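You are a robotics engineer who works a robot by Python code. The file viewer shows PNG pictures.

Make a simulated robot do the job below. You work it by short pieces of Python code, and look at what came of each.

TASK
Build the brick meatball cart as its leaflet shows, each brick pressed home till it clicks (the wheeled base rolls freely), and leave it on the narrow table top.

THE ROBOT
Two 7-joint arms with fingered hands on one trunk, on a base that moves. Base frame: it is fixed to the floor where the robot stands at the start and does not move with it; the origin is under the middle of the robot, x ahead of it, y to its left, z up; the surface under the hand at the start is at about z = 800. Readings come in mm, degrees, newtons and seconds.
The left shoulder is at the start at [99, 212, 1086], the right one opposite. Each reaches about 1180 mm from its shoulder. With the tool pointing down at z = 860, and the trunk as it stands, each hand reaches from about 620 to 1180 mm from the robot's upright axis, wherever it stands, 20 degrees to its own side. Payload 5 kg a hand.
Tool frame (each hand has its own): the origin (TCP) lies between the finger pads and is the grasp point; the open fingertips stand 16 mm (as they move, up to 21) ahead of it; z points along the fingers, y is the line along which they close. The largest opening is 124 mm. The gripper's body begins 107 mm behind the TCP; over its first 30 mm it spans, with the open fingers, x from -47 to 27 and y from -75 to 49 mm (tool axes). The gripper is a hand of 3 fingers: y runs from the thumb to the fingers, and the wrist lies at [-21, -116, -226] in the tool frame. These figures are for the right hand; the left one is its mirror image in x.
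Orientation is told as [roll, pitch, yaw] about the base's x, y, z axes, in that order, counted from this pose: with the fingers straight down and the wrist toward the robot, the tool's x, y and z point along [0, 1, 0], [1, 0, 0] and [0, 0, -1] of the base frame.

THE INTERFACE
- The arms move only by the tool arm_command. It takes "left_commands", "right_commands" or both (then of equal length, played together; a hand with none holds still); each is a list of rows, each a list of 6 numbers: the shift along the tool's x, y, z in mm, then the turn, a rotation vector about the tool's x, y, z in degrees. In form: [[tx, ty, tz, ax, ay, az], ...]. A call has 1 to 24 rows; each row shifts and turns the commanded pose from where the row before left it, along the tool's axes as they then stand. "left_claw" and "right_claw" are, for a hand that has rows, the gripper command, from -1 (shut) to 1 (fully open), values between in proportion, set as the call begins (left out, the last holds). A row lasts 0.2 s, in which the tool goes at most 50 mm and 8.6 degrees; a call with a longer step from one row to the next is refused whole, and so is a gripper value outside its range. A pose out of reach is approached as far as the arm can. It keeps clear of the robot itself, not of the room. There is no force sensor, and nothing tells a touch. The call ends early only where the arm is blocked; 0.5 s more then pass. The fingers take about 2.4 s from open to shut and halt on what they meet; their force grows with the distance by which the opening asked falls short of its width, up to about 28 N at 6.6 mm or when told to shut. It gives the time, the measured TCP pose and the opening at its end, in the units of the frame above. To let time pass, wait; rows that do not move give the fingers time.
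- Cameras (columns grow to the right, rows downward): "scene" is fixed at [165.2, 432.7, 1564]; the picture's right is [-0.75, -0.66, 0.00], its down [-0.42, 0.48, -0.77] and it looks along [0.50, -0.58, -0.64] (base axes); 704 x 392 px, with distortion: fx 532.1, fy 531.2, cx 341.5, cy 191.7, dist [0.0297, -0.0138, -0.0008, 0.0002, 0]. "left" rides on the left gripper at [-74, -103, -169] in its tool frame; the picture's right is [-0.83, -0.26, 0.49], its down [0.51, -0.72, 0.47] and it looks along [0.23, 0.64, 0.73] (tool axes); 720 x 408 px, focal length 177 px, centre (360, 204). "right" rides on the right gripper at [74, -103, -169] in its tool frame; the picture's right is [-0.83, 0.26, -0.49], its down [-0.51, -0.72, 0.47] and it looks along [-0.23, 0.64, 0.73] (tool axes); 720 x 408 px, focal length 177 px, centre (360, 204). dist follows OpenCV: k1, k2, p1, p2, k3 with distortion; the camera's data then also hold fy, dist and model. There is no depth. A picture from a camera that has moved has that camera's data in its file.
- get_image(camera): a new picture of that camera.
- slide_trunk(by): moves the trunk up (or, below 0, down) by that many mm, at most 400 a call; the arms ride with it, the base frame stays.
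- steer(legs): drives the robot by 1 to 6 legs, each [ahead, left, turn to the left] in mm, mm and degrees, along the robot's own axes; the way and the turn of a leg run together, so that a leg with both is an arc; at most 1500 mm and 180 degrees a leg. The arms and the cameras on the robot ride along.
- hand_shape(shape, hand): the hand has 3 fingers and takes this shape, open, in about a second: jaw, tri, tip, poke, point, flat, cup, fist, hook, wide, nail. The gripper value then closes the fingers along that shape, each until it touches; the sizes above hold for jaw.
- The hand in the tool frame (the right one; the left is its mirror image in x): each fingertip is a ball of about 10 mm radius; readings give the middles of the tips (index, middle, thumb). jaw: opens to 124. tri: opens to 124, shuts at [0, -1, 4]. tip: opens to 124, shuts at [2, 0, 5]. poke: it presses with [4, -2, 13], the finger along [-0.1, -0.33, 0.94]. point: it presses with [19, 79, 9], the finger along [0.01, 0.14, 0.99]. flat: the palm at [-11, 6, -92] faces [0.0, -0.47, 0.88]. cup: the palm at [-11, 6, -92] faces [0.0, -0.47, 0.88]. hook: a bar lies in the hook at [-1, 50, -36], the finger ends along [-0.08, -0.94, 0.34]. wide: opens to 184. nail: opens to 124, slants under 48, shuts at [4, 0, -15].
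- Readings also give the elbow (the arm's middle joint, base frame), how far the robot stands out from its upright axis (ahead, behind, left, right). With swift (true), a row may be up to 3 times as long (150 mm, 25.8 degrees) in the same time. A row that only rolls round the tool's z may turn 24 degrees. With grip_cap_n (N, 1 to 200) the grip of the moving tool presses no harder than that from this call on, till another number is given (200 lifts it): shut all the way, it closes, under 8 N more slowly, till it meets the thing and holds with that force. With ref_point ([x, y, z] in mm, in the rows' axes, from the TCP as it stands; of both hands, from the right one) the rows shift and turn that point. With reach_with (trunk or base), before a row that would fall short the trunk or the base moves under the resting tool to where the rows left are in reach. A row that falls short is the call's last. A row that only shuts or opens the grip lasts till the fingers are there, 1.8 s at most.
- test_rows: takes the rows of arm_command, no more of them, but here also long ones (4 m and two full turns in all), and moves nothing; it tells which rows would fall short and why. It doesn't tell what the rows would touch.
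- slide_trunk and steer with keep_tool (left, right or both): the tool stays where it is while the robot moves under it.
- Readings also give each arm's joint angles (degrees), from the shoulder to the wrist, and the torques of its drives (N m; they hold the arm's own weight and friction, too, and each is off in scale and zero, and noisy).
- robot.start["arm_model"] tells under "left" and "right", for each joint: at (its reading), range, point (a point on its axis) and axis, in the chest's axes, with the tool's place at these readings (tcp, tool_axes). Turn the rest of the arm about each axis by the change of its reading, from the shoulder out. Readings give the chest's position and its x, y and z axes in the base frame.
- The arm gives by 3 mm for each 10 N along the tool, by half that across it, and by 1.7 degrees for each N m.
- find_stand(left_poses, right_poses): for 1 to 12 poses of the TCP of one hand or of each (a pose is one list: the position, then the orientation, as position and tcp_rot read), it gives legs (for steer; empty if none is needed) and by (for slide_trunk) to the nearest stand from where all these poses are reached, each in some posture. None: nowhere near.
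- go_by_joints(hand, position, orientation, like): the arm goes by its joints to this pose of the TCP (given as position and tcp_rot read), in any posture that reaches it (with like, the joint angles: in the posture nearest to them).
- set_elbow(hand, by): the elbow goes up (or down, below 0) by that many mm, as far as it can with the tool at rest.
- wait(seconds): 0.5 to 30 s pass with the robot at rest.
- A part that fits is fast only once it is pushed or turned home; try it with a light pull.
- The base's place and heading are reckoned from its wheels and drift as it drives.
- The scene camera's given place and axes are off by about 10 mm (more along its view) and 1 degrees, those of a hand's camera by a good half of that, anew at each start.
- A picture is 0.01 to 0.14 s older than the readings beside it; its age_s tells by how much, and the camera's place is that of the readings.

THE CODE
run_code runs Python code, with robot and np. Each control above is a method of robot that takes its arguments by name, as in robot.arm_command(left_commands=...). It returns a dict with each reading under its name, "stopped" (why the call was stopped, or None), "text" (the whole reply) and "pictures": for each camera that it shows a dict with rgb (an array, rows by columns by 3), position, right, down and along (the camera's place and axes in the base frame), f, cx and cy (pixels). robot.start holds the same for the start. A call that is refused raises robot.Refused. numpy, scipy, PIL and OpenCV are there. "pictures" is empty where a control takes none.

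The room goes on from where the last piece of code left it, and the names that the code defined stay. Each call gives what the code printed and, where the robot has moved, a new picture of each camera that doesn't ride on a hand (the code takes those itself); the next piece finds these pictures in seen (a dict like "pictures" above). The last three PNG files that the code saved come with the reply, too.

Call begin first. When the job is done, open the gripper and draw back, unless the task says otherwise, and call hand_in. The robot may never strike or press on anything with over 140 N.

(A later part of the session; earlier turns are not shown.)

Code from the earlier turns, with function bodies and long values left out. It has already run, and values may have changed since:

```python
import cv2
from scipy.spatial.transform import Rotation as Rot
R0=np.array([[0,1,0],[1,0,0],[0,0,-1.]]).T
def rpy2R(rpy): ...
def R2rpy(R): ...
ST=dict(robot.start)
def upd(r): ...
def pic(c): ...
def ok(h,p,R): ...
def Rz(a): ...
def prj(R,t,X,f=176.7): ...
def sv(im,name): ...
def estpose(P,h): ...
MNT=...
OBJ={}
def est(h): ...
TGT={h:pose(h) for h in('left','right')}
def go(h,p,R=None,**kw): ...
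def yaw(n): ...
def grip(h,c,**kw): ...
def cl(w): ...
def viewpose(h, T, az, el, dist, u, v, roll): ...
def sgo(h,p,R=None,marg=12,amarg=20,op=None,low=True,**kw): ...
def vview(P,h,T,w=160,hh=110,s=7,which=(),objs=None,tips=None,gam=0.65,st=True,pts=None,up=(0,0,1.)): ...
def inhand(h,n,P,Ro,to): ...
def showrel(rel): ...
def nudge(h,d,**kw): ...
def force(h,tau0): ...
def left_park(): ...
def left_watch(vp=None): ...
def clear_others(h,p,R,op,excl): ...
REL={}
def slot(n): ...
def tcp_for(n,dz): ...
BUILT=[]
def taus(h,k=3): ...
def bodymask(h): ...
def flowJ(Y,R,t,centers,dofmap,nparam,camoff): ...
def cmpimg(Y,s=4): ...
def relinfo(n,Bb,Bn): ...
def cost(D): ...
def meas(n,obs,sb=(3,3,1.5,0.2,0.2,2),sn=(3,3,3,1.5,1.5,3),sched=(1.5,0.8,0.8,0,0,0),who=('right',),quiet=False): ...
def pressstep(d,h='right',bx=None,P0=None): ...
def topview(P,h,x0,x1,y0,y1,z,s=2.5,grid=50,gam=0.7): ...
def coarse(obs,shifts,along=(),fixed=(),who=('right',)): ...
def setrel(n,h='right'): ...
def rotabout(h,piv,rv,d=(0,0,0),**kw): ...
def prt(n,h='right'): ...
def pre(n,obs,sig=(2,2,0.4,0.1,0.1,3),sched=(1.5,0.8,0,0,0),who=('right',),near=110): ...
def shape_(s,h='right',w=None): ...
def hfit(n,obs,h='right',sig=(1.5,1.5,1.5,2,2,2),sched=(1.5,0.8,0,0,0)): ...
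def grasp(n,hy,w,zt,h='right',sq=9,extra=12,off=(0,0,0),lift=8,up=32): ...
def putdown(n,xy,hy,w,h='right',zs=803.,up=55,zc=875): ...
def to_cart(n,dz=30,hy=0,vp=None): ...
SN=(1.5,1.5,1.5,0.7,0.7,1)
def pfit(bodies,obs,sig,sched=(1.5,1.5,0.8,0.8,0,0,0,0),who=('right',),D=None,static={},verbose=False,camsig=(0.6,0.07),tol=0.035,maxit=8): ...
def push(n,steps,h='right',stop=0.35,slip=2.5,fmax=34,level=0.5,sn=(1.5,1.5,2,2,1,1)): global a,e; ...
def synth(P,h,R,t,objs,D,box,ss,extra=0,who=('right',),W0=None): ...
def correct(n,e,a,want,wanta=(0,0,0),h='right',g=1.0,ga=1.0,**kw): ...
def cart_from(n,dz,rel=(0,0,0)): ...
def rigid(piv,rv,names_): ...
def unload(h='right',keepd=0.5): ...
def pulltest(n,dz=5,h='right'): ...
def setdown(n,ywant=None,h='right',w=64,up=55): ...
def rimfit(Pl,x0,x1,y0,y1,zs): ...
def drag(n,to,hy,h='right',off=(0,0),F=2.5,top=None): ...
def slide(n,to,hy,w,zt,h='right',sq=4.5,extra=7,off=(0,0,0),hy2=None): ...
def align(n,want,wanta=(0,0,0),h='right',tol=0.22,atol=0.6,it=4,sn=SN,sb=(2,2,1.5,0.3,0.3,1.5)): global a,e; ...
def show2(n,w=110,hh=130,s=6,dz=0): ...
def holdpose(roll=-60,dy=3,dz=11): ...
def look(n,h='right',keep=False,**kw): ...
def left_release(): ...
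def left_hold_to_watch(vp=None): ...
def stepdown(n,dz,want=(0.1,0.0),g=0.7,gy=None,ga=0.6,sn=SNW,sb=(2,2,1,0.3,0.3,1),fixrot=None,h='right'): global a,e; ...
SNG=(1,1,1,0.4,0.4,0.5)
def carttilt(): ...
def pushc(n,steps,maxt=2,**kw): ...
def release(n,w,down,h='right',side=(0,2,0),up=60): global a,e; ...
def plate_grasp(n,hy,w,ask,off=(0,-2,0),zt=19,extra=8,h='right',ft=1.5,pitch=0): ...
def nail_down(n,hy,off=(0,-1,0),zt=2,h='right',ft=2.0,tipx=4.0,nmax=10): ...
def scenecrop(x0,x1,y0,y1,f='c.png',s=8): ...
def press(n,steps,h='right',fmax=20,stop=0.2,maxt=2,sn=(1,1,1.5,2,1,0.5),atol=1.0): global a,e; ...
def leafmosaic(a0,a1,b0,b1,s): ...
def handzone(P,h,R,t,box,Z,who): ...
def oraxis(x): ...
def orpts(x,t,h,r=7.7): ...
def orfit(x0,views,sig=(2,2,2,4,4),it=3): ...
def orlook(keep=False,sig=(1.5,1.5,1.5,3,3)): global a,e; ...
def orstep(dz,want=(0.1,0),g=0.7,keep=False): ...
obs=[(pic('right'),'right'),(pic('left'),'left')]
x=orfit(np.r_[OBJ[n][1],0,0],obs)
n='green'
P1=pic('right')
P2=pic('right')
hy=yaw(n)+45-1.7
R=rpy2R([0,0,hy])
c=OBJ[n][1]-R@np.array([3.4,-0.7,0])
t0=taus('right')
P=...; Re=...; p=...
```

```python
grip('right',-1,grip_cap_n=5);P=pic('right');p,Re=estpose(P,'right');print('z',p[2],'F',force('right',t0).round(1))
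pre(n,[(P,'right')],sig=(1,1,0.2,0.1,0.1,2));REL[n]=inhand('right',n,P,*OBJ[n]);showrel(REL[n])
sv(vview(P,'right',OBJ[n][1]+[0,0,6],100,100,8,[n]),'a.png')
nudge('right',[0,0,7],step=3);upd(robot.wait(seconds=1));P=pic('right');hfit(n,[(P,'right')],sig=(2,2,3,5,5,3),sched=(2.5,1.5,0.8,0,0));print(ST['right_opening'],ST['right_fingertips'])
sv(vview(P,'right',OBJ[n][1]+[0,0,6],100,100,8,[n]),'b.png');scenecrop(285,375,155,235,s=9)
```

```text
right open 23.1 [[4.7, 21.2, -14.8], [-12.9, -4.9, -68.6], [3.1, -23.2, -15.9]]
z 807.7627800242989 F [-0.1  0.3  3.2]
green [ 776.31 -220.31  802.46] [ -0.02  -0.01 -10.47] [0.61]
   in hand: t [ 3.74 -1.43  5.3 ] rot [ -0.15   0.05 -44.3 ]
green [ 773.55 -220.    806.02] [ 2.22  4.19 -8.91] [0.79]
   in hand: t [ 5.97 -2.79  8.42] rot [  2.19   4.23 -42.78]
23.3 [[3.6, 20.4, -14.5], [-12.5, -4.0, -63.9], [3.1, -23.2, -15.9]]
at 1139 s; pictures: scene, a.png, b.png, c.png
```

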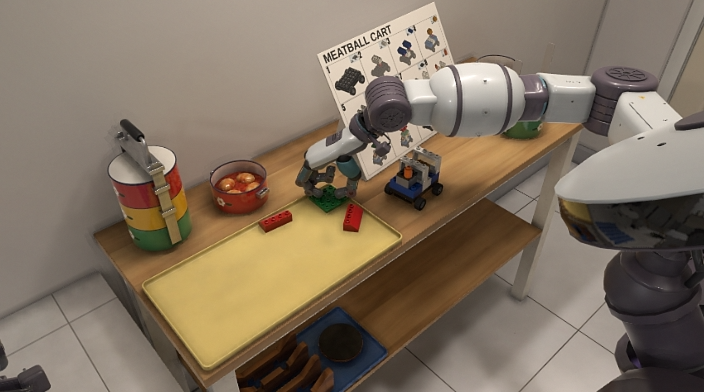

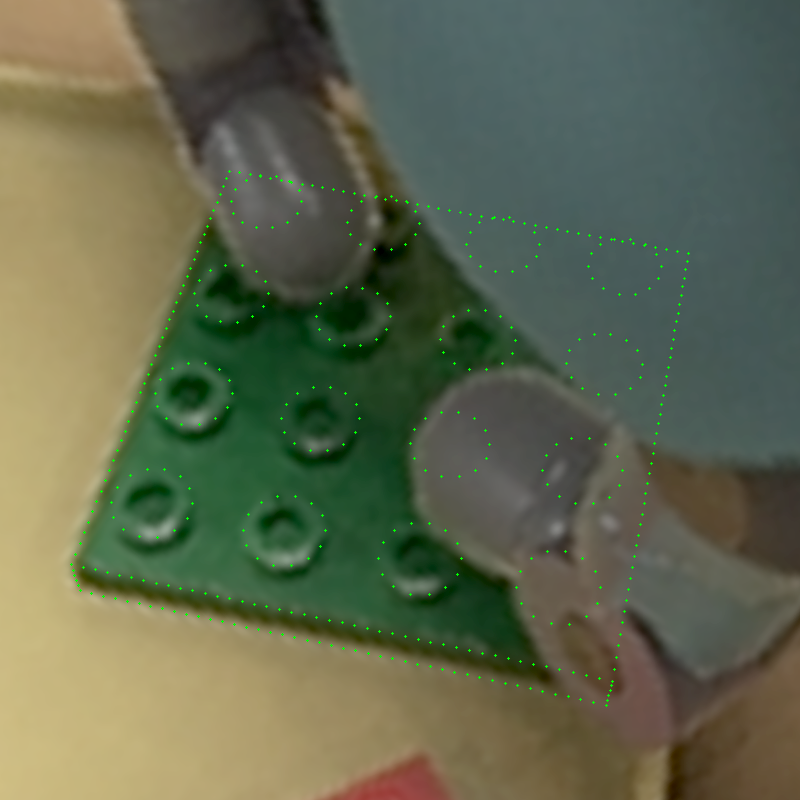

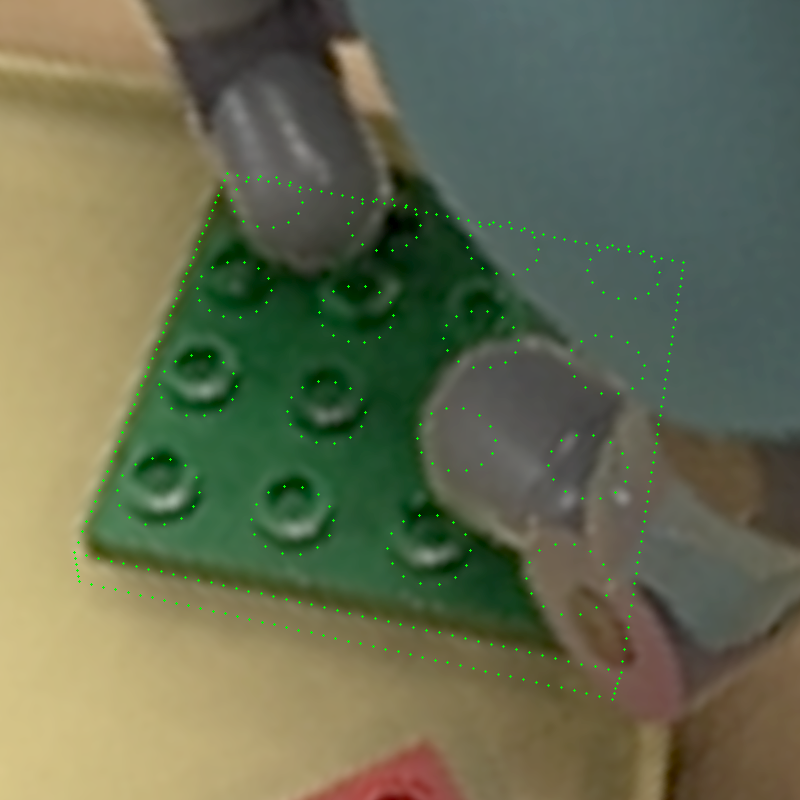

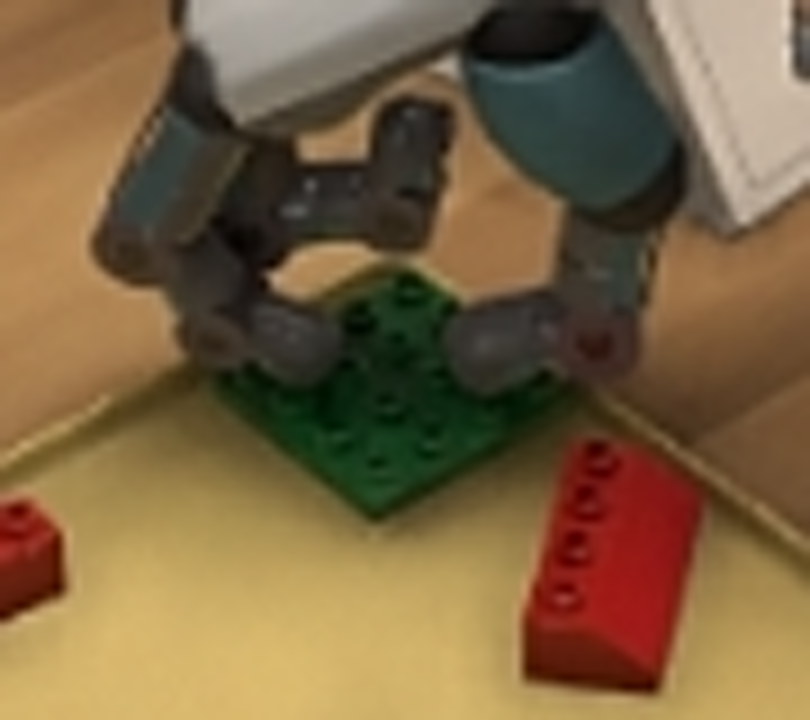

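```python
RELG=(R0.T@Rot.from_euler('xyz',[0,0,-44.3],degrees=True).as_matrix(),np.array([3.7,-1.2,5.3]));REL[n]=RELG
hfit(n,[(P,'right')],sig=(1,1,1,2,2,1.5),sched=(0.8,0,0))
Pa=P
nudge('right',[0,3,9],step=3);upd(robot.wait(seconds=3));P=pic('right');hfit(n,[(P,'right')],sig=(1,1,1,2,2,1.5),sched=(0.8,0,0));print(ST['right_opening'],ST['right_fingertips'])
sv(vview(P,'right',OBJ[n][1]+[0,0,6],100,100,8,[n]),'b.png');scenecrop(285,375,155,235,s=9)
```

```text
green [ 776.23 -220.96  808.44] [ -0.79   0.19 -10.28] [0.59]
   in hand: t [ 3.68 -1.1   6.01] rot [ -0.83   0.24 -44.15]
green [ 775.43 -217.41  816.54] [-1.15  0.91 -9.84] [0.52]
   in hand: t [ 3.57 -0.77  6.26] rot [ -1.2    0.99 -43.68]
23.3 [[3.6, 20.4, -14.5], [-12.5, -4.0, -63.9], [3.1, -23.2, -15.9]]
at 1143 s; pictures: scene, b.png, c.png
```

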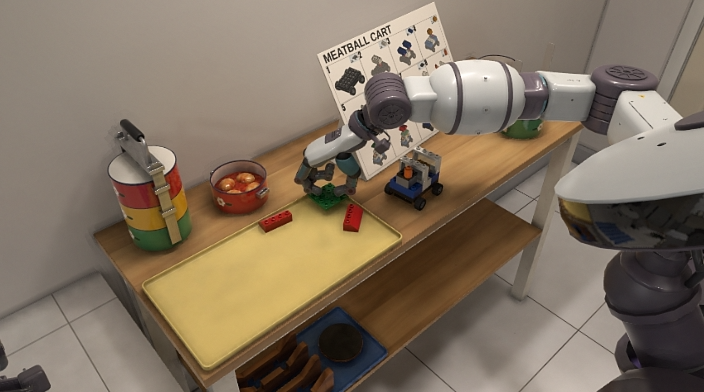

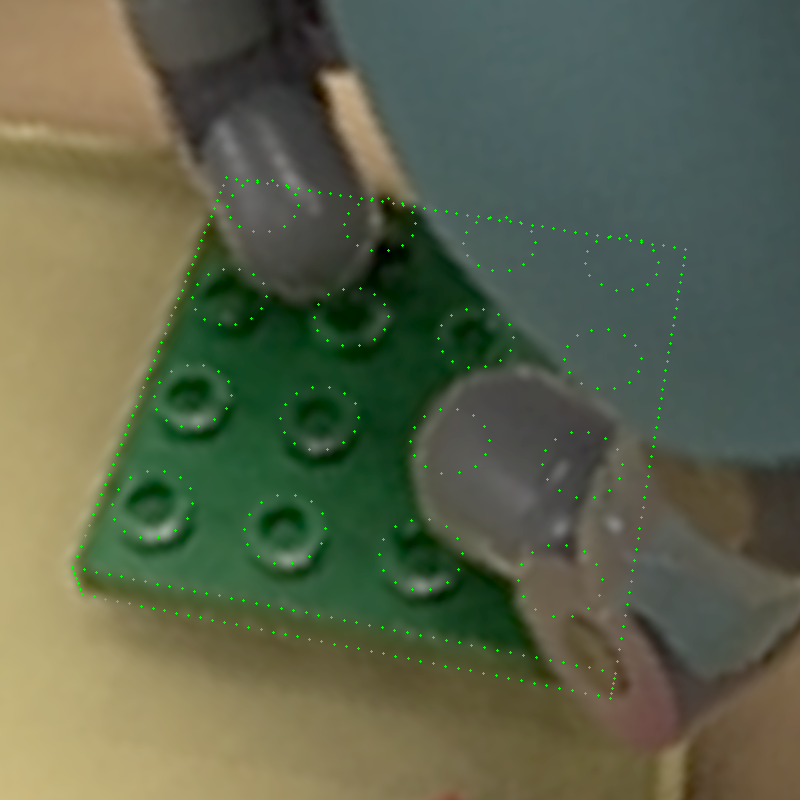

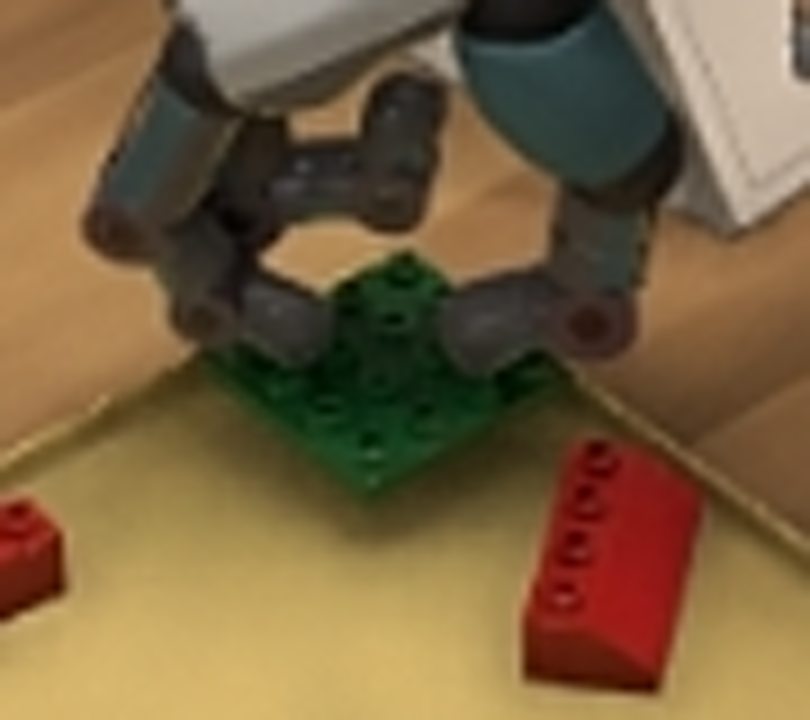

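```python
def handshift(PA,PB,n):
    Rc,tc=MNT['right'];X=np.array([[-24,8,10],[-24,24,10],[-8,24,10],[-8,8,10],[8,24,10],[-24,-8,10]])@REL[n][0].T+REL[n][1]
    uv=prj(Rc,tc,X);x0,y0=np.floor(uv.min(0)-4).astype(int);x1,y1=np.ceil(uv.max(0)+4).astype(int)
    f=lambda P:cv2.resize(P['rgb'][y0-4:y1+4,x0-4:x1+4,1].astype(np.float32),None,fx=4,fy=4,interpolation=cv2.INTER_CUBIC)
    A,B=f(PA),f(PB);A-=cv2.GaussianBlur(A,(0,0),10);B-=cv2.GaussianBlur(B,(0,0),10)
    M=np.zeros(A.shape,np.uint8)
    for u in uv: cv2.circle(M,(int((u[0]-x0+4.5)*4),int((u[1]-y0+4.5)*4)),16,1,-1)
    cc,W=cv2.findTransformECC(A,B,np.eye(2,3,dtype=np.float32),cv2.MOTION_TRANSLATION,(3,100,1e-5),M,1);return (W[:,2]/4).round(2),round(cc,2)
Pb=P;print(handshift(Pa,Pb,n))
for i in range(2):
    upd(robot.wait(seconds=5));P=pic('right');print(handshift(Pb,P,n),ST['right_opening'])
```

```text
(array([ 0.01, -0.  ], dtype=float32), 1.0)
(array([-0.,  0.], dtype=float32), 1.0) 23.3
(array([-0., -0.], dtype=float32), 1.0) 23.3
at 1153 s; pictures: scene
```

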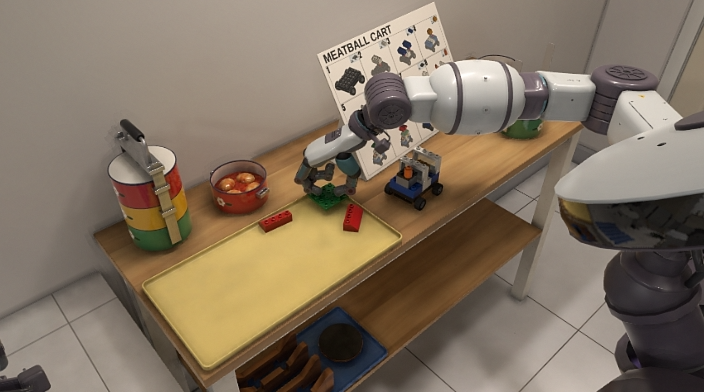

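```python
REL[n]=(RELG[0],np.array([3.7,-1.1,5.9]));OBJ.pop(n)
p,R=tcp_for(n,20);hy=R2rpy(R)[2];R=rpy2R([0,0,hy]);print(p,hy)
sgo('right',[765,-228,868],[0,0,38],step=8,astep=2,it=0,quiet=True,low=False,marg=0)
sgo('right',[705,-325,928],R,step=10,astep=2,it=0,quiet=True,marg=5)
P=pic('right');print(handshift(Pb,P,n))
go('right',p+[0,0,6],R,step=9,it=0,quiet=True)
go('right',p,R,step=5,it=1)
P=pic('right');print(handshift(Pb,P,n))
VP=viewpose('left',(655,-364,884),103,18,195,535,195,20)
left_watch()
e,a=look(n,'right',sn=(1.5,1.5,1.5,2,2,2),sb=(2,2,1,0.2,0.2,1.5),sched=(1.2,0.8,0,0));prt(n);show2(n,130,120,6,0)
```

```text
[ 657.78 -384.5   914.06] 43.52583222544074
(array([-0.02, -0.02], dtype=float32), 0.95)
right at [ 657.89 -383.8   913.6 ] [ 0.08  0.1  43.49] res [ 0.11  0.7  -0.46] its 1 cmd-p [-1.03  1.03 -0.71] open 23.3 q [116.  82. -72. 114. 100. -62. -13.]
(array([-0.02, -0.06], dtype=float32), 0.94)
left at [ 806.6  -280.95  908.42] [ -4.86 -48.78 -44.48] res [ 3.06 -1.04 -0.98] its 0 cmd-p [0. 0. 0.] open 7.1 q [118.  20. -95. 100. -10. -32.  98.]
green off [-1.18  1.64 20.27] rot [-0.22  0.66  1.65] sd [0.11 0.12 0.05] | cart [ 654.83 -367.59  798.67] [ -0.19  -0.05 -90.85] cost [0.57, 0.59]
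      F [ 2.6 -0.6 -3.7] defl [-0.7  1.   0.2] op 23.3 inhand [ 3.7 -0.8  5.5] [ -0.2   0.9 -43.2]
at 1168 s; pictures: scene, a.png, b.png
```

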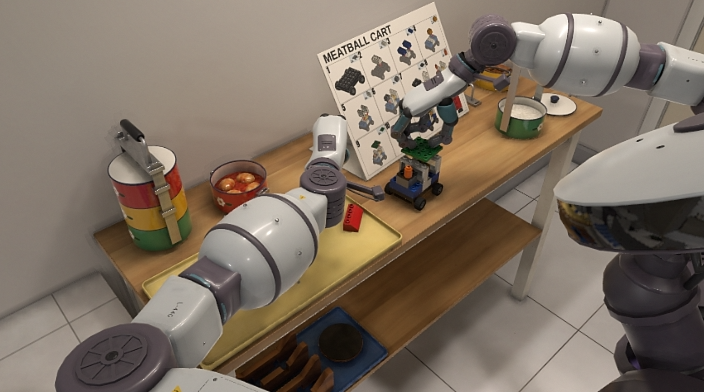

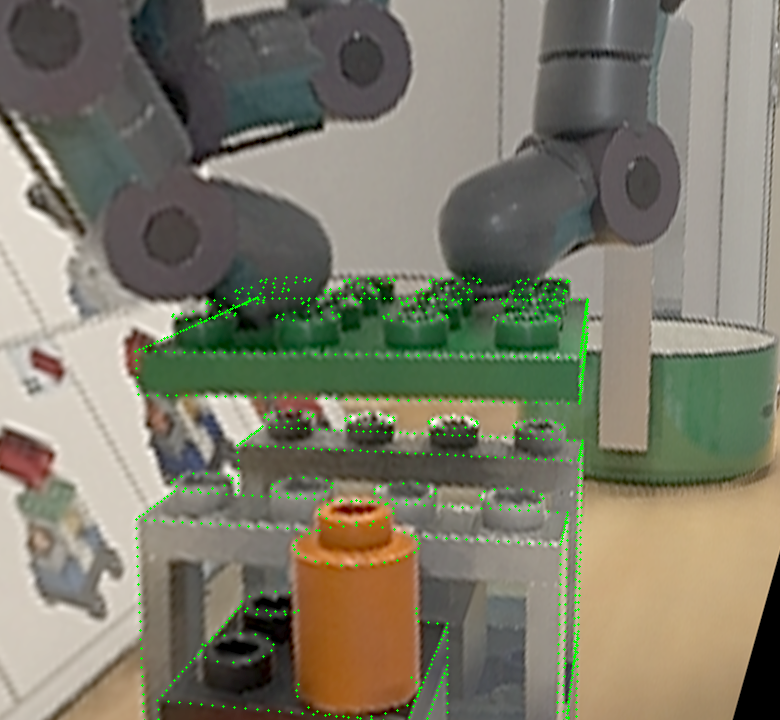

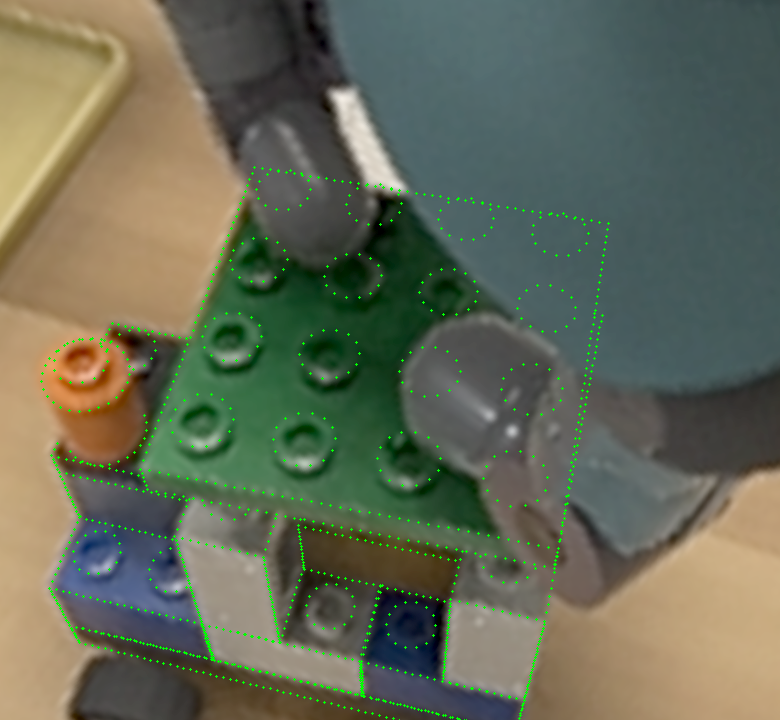

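```python
correct(n,e,a,(0.1,0,9),step=4)
e,a=look(n,'right',sn=SN,sb=(2,2,1,0.3,0.3,1),sched=(0.8,0));tau0=taus('right');prt(n)
stepdown(n,e[2]-6.2,sn=SNG);stepdown(n,max(e[2]-5.2,0),sn=SNG);show2(n,110,100,7,0)
```

```text
green off [ 0.03 -1.08  7.99] rot [-0.16  0.41 -0.37] sd [0.11 0.12 0.05] | cart [ 654.69 -367.59  799.03] [ -0.17  -0.22 -90.81] cost [0.49, 0.53]
      F [-0. -0. -0.] defl [-1.1 -0.1 -0.7] op 23.3 inhand [ 3.9 -1.   5.5] [ -0.6   1.5 -43.5]
green off [-0.83 -0.11  6.24] rot [-0.09  0.35 -0.22] sd [0.1  0.12 0.05] | cart [ 654.74 -367.31  799.32] [ -0.21  -0.24 -90.83] cost [0.51, 0.57]
      F [-0.8  0.9  0.8] defl [-1.8  0.6 -0.1] op 23.3 inhand [ 4.  -1.   5.6] [ -0.5   1.6 -43.4]
green off [-0.19  0.38  6.25] rot [ 0.01  0.11 -0.22] sd [0.1  0.12 0.05] | cart [ 654.91 -367.5   799.29] [ -0.18  -0.23 -90.81] cost [0.46, 0.58]
      F [-0.6  0.7  1. ] defl [-1.6  0.6  0.8] op 23.3 inhand [ 3.9 -1.   5.5] [ -0.4   1.4 -43.4]
at 1170 s; pictures: scene, a.png, b.png
```

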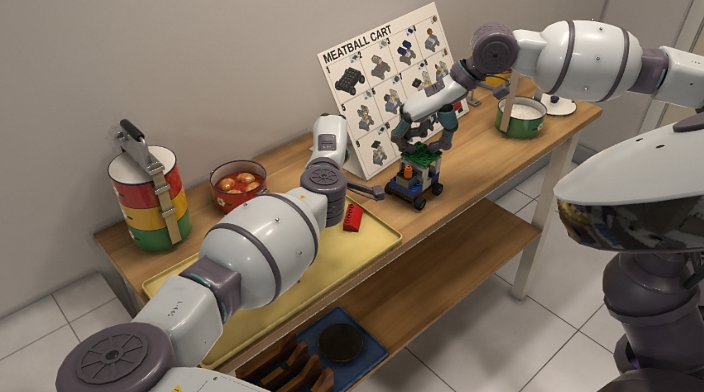

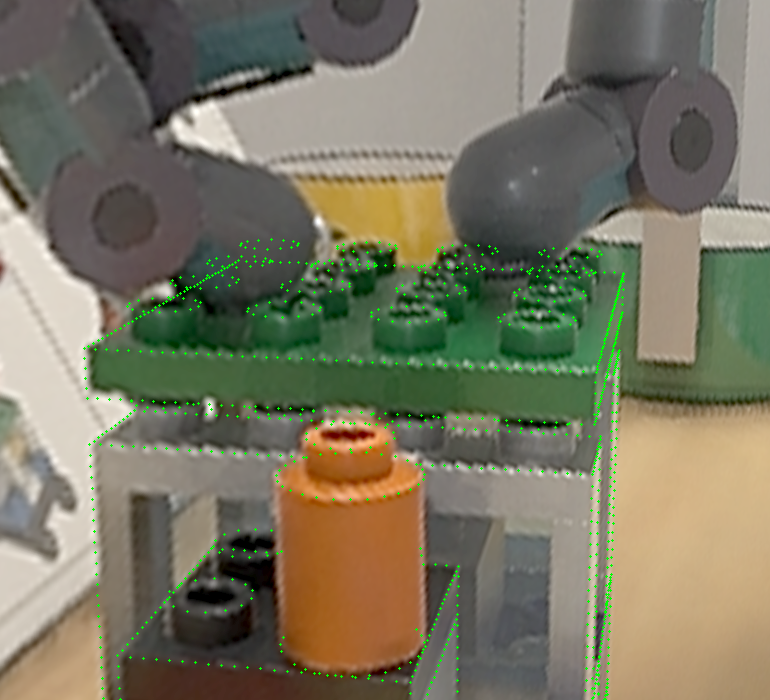

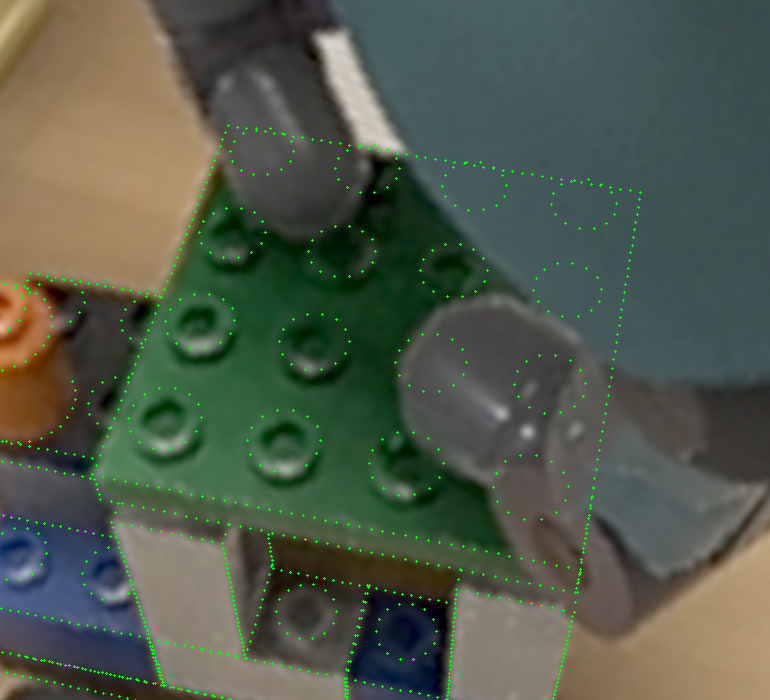

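```python
for i in range(5):
    stepdown(n,0.9,sn=SNG,g=0.6)
    if e[2]<3.6 or force('right',tau0)[2]>3.5: break
```

```text
green off [ 0.75 -0.33  4.93] rot [ 0.17  0.2  -0.13] sd [0.11 0.12 0.06] | cart [ 654.86 -367.32  799.  ] [ -0.17  -0.22 -90.83] cost [0.47, 0.55]
      F [-0.1  0.4  0.1] defl [-1.1  0.4 -0.2] op 23.3 inhand [ 3.9 -0.9  5.5] [ -0.3   1.4 -43.3]
green off [ 0.7  -0.37  3.73] rot [-0.    0.23  0.47] sd [0.1  0.12 0.06] | cart [ 654.63 -367.51  798.96] [ -0.18  -0.2  -90.84] cost [0.49, 0.5]
      F [-0.1 -0.2  0.3] defl [-1.1 -0.2 -0.5] op 23.3 inhand [ 3.9 -0.9  5.5] [ -0.4   1.4 -43.3]
green off [ 0.05 -0.1   2.97] rot [ 0.17  0.49 -0.02] sd [0.1  0.11 0.06] | cart [ 654.69 -367.48  799.02] [ -0.13  -0.22 -90.83] cost [0.58, 0.56]
      F [1.3 0.7 0.7] defl [-1.5 -0.1 -0.2] op 23.5 inhand [ 3.8 -0.7  5.6] [ -0.3   1.6 -43.2]
at 1171 s; pictures: scene
```

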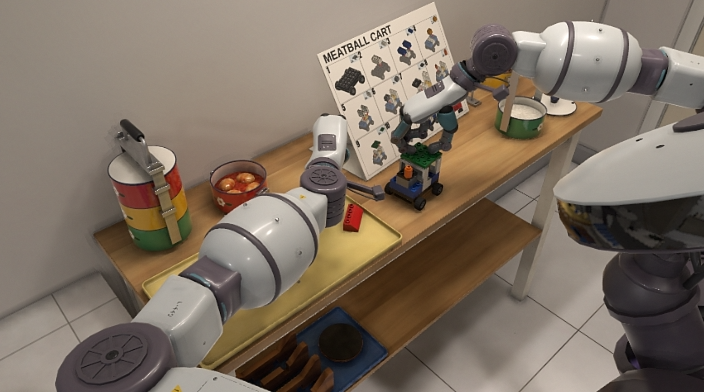

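```python
print(press(n,[2.5,2.5,2.5,2,2,2,2],fmax=25,sn=(1,1,1.5,1.5,1.5,0.5)));print(ST['right_fingertips']);show2(n,110,100,7,0)
```

```text
green off [ 0.21 -0.13  2.85] rot [ 0.25  0.26 -0.03] sd [0.1  0.12 0.06] | cart [ 654.93 -367.4   799.2 ] [ -0.14  -0.2  -90.83] cost [0.48, 0.6]
      F [1.4 0.7 5.2] defl [-0.9 -0.1  2.2] op 24.0 inhand [ 3.7 -0.6  5.2] [ -0.2   1.5 -43.2]
green off [ 0.17 -0.11  2.74] rot [ 0.37  0.02 -0.14] sd [0.1  0.12 0.06] | cart [ 655.15 -366.54  799.28] [ -0.12  -0.19 -90.8 ] cost [0.58, 0.54]
      F [ 0.2 -0.2  9.1] defl [-0.8  0.6  4. ] op 24.8 inhand [ 4.1 -0.6  4.7] [  0.    1.2 -43.3]
green off [ 0.08 -0.03  2.41] rot [ 0.65  0.55 -0.27] sd [0.1  0.12 0.07] | cart [ 655.16 -365.98  799.09] [ -0.08  -0.14 -90.81] cost [0.52, 0.52]
      F [ 0.7  0.4 12.2] defl [-1.1  0.9  5.8] op 25.0 inhand [ 4.2 -0.6  4.8] [  0.3   1.8 -43.4]
green off [-0.01 -0.1   2.44] rot [ 0.54  0.34 -0.2 ] sd [0.1  0.12 0.06] | cart [ 655.31 -366.08  799.08] [ -0.1   -0.13 -90.84] cost [0.51, 0.52]
      F [-0.7 -0.1 14.3] defl [-0.6  0.5  7.2] op 25.3 inhand [ 4.4 -0.7  4.3] [  0.2   1.6 -43.4]
green off [-0.11  0.02  1.44] rot [1.42 1.39 0.03] sd [0.1  0.12 0.06] | cart [ 655.28 -365.46  799.1 ] [ -0.1   -0.14 -90.83] cost [0.51, 0.54]
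      F [-0.4  0.4 19.2] defl [-0.9  1.1  8.3] op 25.8 inhand [ 4.7 -0.6  4.5] [  1.    2.8 -43.1]
green off [-0.18  0.15  0.39] rot [2.09 1.87 0.04] sd [0.1  0.11 0.06] | cart [ 655.1  -365.34  799.08] [ -0.12  -0.11 -90.84] cost [0.54, 0.55]
      F [ 1.   0.6 19.5] defl [-1.3  1.3  9.2] op 26.2 inhand [ 4.9 -0.5  4.5] [  1.6   3.4 -43.1]
green off [-0.01  0.03 -0.23] rot [1.54 0.85 0.03] sd [0.1  0.11 0.06] | cart [ 655.09 -365.26  799.59] [ -0.13  -0.15 -90.83] cost [0.53, 0.53]
      F [ 0.   0.9 21.7] defl [-0.8  0.7 11.4] op 26.3 inhand [ 4.6 -0.4  4.4] [  1.    2.3 -43.2]
more
[[5.2, 22.6, -13.7], [-13.4, -3.0, -68.2], [3.3, -23.7, -16.7]]
at 1175 s; pictures: scene, a.png, b.png
```

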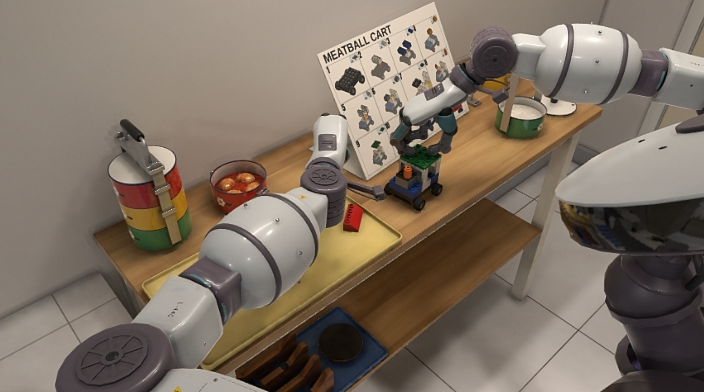

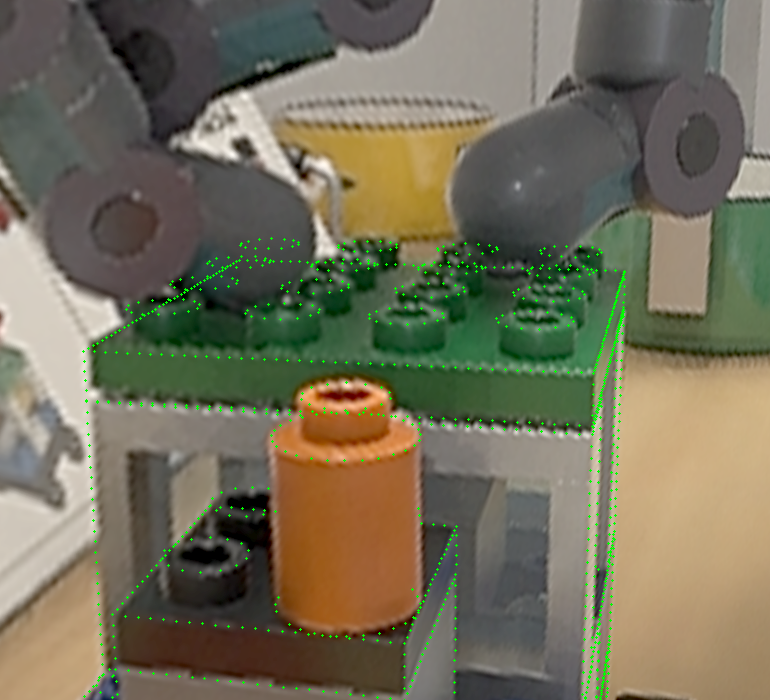

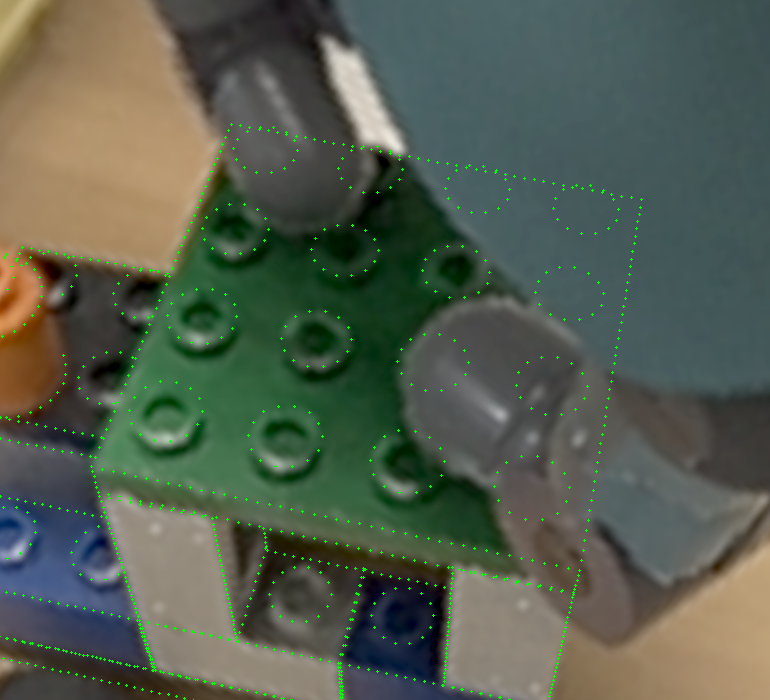

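```python
print(press(n,[2,2],fmax=28,stop=-3,sn=(1,1,1.5,1.5,1.5,0.5)))
unload();grip('right',cl(31),grip_cap_n=200);nudge('right',[0,0,8],step=4);nudge('right',[0,0,50],step=10)
OBJ[n]=slot(n);obs=[(pic('right'),'right'),(pic('left'),'left')]
e,a=meas(n,obs,sn=(1,1,1.5,1.5,1.5,1),sb=(3,4,1,0.2,0.2,2),sched=(1.5,0.8,0,0));show2(n,100,80,8,0)
```

```text
green off [-0.01  0.02 -0.12] rot [ 1.08  0.51 -0.12] sd [0.1  0.12 0.06] | cart [ 655.1  -364.84  799.53] [ -0.15  -0.13 -90.81] cost [0.53, 0.5]
      F [-1.4  0.6 24.9] defl [-0.8  1.1 13. ] op 26.2 inhand [ 4.6 -0.4  4.1] [  0.7   2.  -43.3]
green off [-0.06 -0.03 -0.12] rot [ 0.5  -0.09 -0.04] sd [0.1  0.11 0.07] | cart [ 655.01 -364.59  799.21] [ -0.17  -0.07 -90.87] cost [0.52, 0.48]
      F [-1.2  0.3 28.3] defl [-0.8  1.5 14.1] op 26.5 inhand [ 4.4 -0.2  3.8] [  0.2   1.1 -43.3]
force
right open 32.3 [[5.3, 25.0, -15.0], [-13.4, -3.0, -68.2], [2.8, -26.1, -16.9]]
green off [-0.15 -0.   -0.05] rot [ 0.39 -0.11 -0.12] sd [0.09 0.12 0.05] | cart [ 654.49 -367.13  798.45] [ -0.23  -0.08 -90.84] cost [0.54, 0.5]
at 1182 s; pictures: scene, a.png, b.png
```

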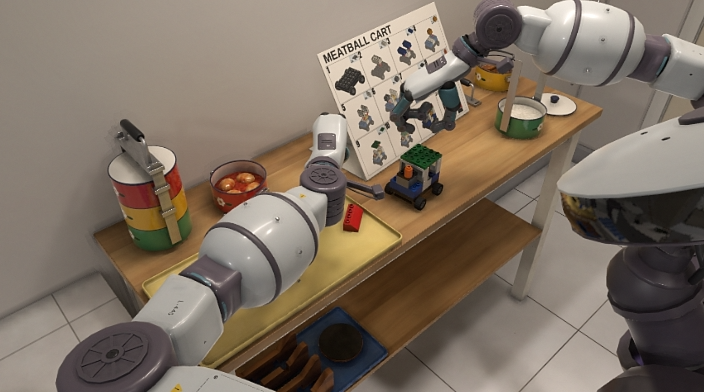

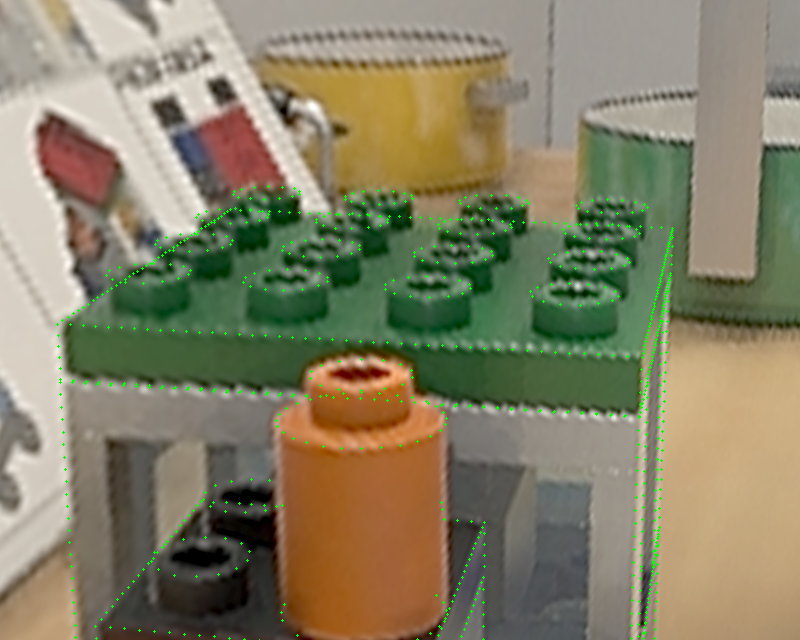

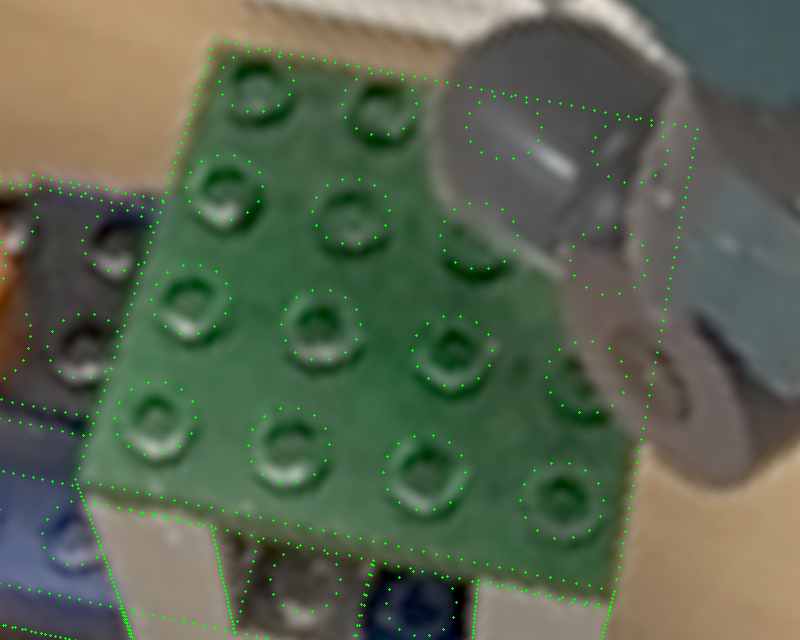

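```python
BUILT.append(n)
left_park();n='redA'
sgo('right',[690,-280,965],[0,0,45],it=0,quiet=True)
grip('right',1);shape_('tip','right',76)
print(clear_others('right',[816.5,-98.6,821],[0,0,76],76,['redA']),ok('right',[816.5,-98.6,821],rpy2R([0,0,76])))
sgo('right',[780,-130,920],[0,0,70],it=0,quiet=True)
sgo('right',[814,-98,875],[0,0,76],it=1);upd(robot.wait(seconds=0.5));P2=pic('right')
pre(n,[(P2,'right')]);sv(vview(P2,'right',OBJ[n][1]+[0,0,10],140,140,6,[n]),'b.png')
```

```text
left at [ 699.08  430.81 1009.55] [ -0.29 -15.42 -19.89] res [-0.92  0.81 -0.45] its 0 cmd-p [0. 0. 0.] open 7.1 q [ 151.   88. -102.  116.   88.  -50.   12.]
right open 112.5 [[0.2, 71.0, 3.3], [-12.7, -3.8, -57.1], [0.0, -72.3, 2.3]]
tip 112.5 [[0.2, 71.0, 3.3], [-12.7, -3.8, -57.1], [0.0, -72.3, 2.3]]
right open 76.0 [[0.0, 48.3, 5.4], [-12.7, -3.8, -57.1], [0.0, -48.6, 3.8]]
{'table': 3.0, 'tiffin': 82.5, 'pot': 22.7, 'gpot': 446.3, 'leaf': 74.4, 'wall': 131.9, 'bricks': 89.5} True
right at [813.85 -97.57 874.8 ] [-0.15  0.22 75.99] res [-0.15  0.43 -0.2 ] its 1 cmd-p [1.52 0.33 1.77] open 76.1 q [114.  41. -70.  89.  99. -70. -32.]
redA [810.83 -97.93 802.99] [-0.    0.   76.39] [0.6]
at 1203 s; pictures: scene, b.png
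```

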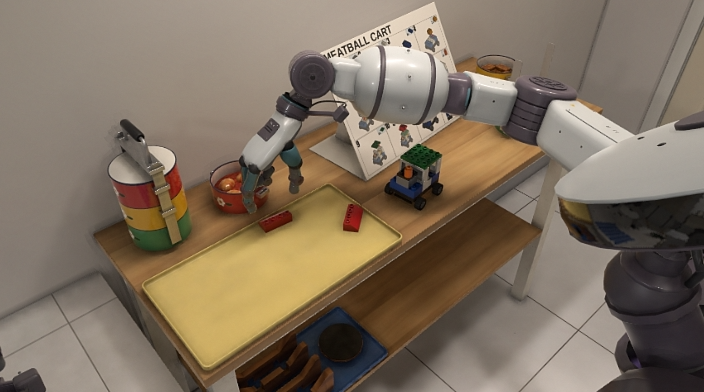

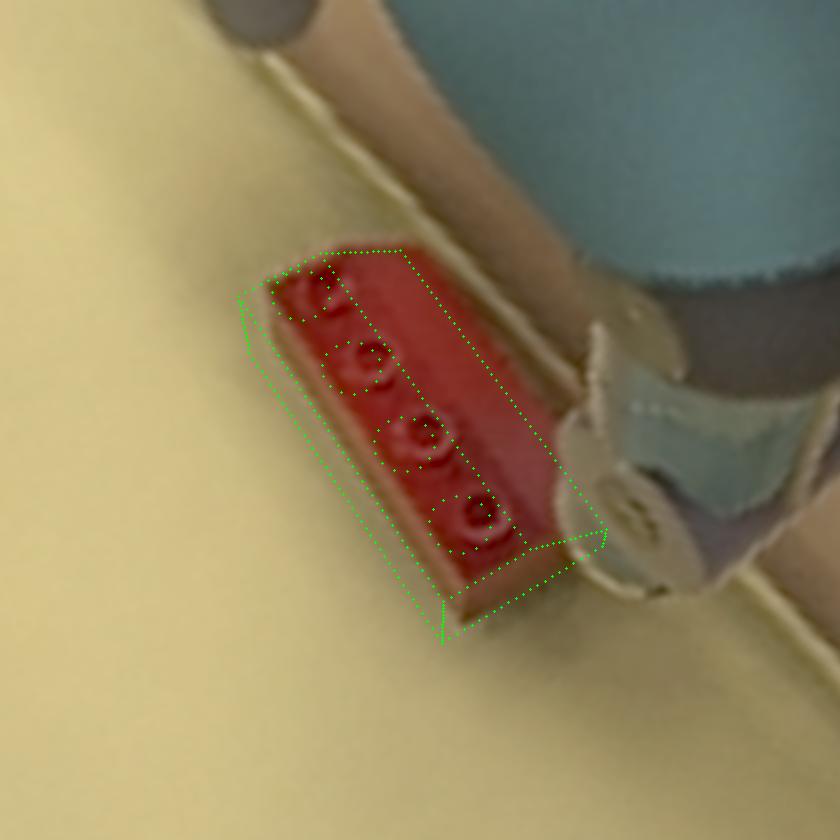

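```python
OBJ[n]=(Rz(75.83),np.array([816.46,-98.58,803.05]))
pre(n,[(P2,'right')],sig=(1,1,0.2,0.1,0.1,1),sched=(0,0));sv(vview(P2,'right',OBJ[n][1]+[0,0,10],120,120,7,[n]),'b.png')
```

```text
redA [815.   -98.82 803.01] [ 0.    0.02 76.01] [0.35]
at 1203 s; pictures: b.png
```

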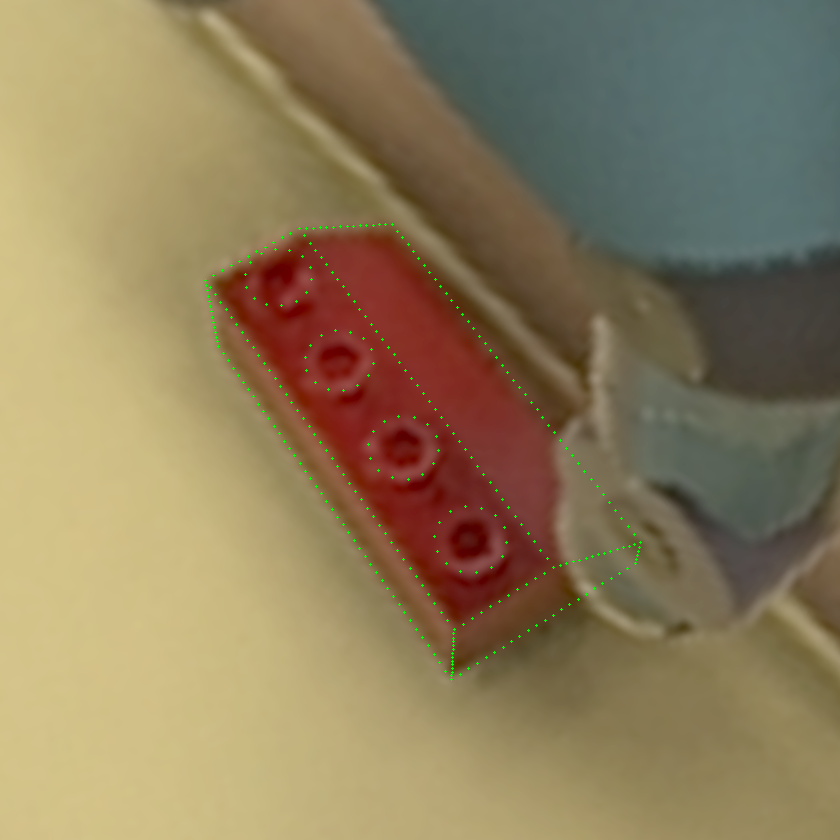

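```python
P=grasp(n,yaw(n),64,18.8,sq=11,extra=11,lift=0)
nudge('right',[-2,0,8]);upd(robot.wait(seconds=0.5));P=pic('right');hfit(n,[(P,'right')],sig=(1,1,1,2,2,1),sched=(0,0));print(ST['right_opening'],ST['right_fingertips'])
sv(vview(P,'right',OBJ[n][1]+[0,0,10],120,120,7,[n]),'b.png')
```

```text
right at [814.51 -98.57 822.06] [ 0.31  0.02 76.07] res [-0.49  0.25  0.26] its 3 cmd-p [-0.92 -0.04  1.06] open 74.8 q [111.  41. -72.  88.  99. -66. -34.]
right open 65.0 [[-0.5, 41.8, 4.7], [-12.9, -4.2, -56.0], [0.0, -42.7, 4.1]]
right open 56.0 [[-0.5, 37.8, 5.4], [-13.3, -3.2, -71.3], [0.5, -40.4, 4.6]]
   in hand: t [-0.78 -0.04 19.13] rot [-0.31 -0.01 -0.06]
redA [812.61 -99.53 810.56] [ 0.89  0.23 75.44] [0.41]
   in hand: t [-1.35 -0.27 19.38] rot [ 0.62  0.24 -0.58]
56.0 [[-0.5, 37.8, 5.4], [-13.3, -3.2, -71.3], [0.5, -40.4, 4.6]]
at 1213 s; pictures: scene, b.png
```

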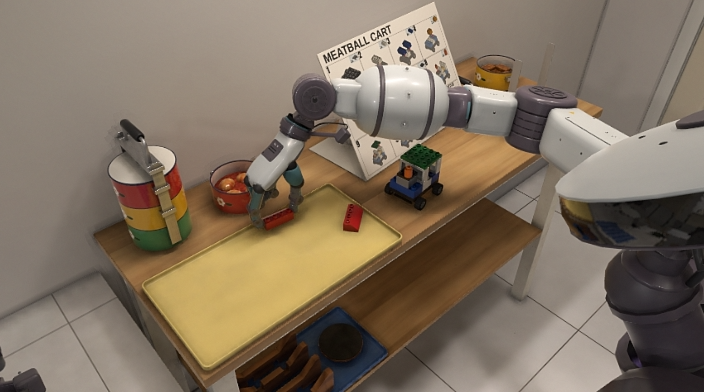

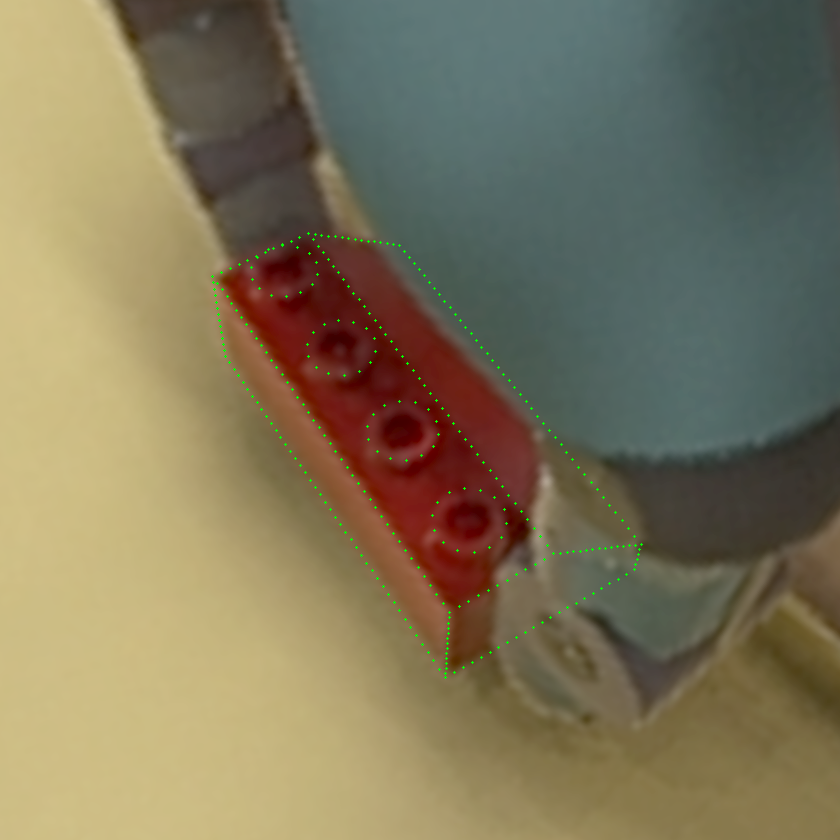

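```python
OBJ.pop(n);REL[n]=(R0.T@np.eye(3),np.array([-1.0,-0.2,19.2]))
sgo('right',[790,-100,862],[0,0,76],step=15,it=0,quiet=True,marg=0)
sgo('right',[730,-110,880],[0,0,0],step=15,astep=5,it=0,quiet=True)
sgo('right',[700,-230,950],[0,0,0],step=20,it=0,quiet=True)
VP=viewpose('left',(655,-366,892),103,20,195,535,195,20)
to_cart(n,dz=20)
e,a=look(n,'right',sn=(1.5,1.5,1.5,2,2,2),sb=(2,2,1,0.2,0.2,1.5),sched=(1.2,0.8,0,0));prt(n);show2(n,130,120,6,0)
```

```text
target [ 654.71 -397.98  933.7 ] [-0.08  0.23 -0.84]
left at [ 804.58 -280.07  921.74] [ -3.2  -47.1  -46.01] res [0.83 2.73 2.66] its 0 cmd-p [0. 0. 0.] open 7.1 q [114.  20. -87. 101.   1. -32.  81.]
redA off [-0.03 -1.81 19.55] rot [ 0.31  0.02 -0.45] sd [0.14 0.18 0.1 ] | cart [ 654.84 -367.22  799.53] [ -0.12   0.09 -90.88] cost [0.49, 0.5]
      F [-4.5  2.1  4.3] defl [-0.1 -1.6  0.2] op 56.0 inhand [-1.5 -0.5 19. ] [ 0.4 -0.  -0.4]
at 1229 s; pictures: scene, a.png, b.png
```

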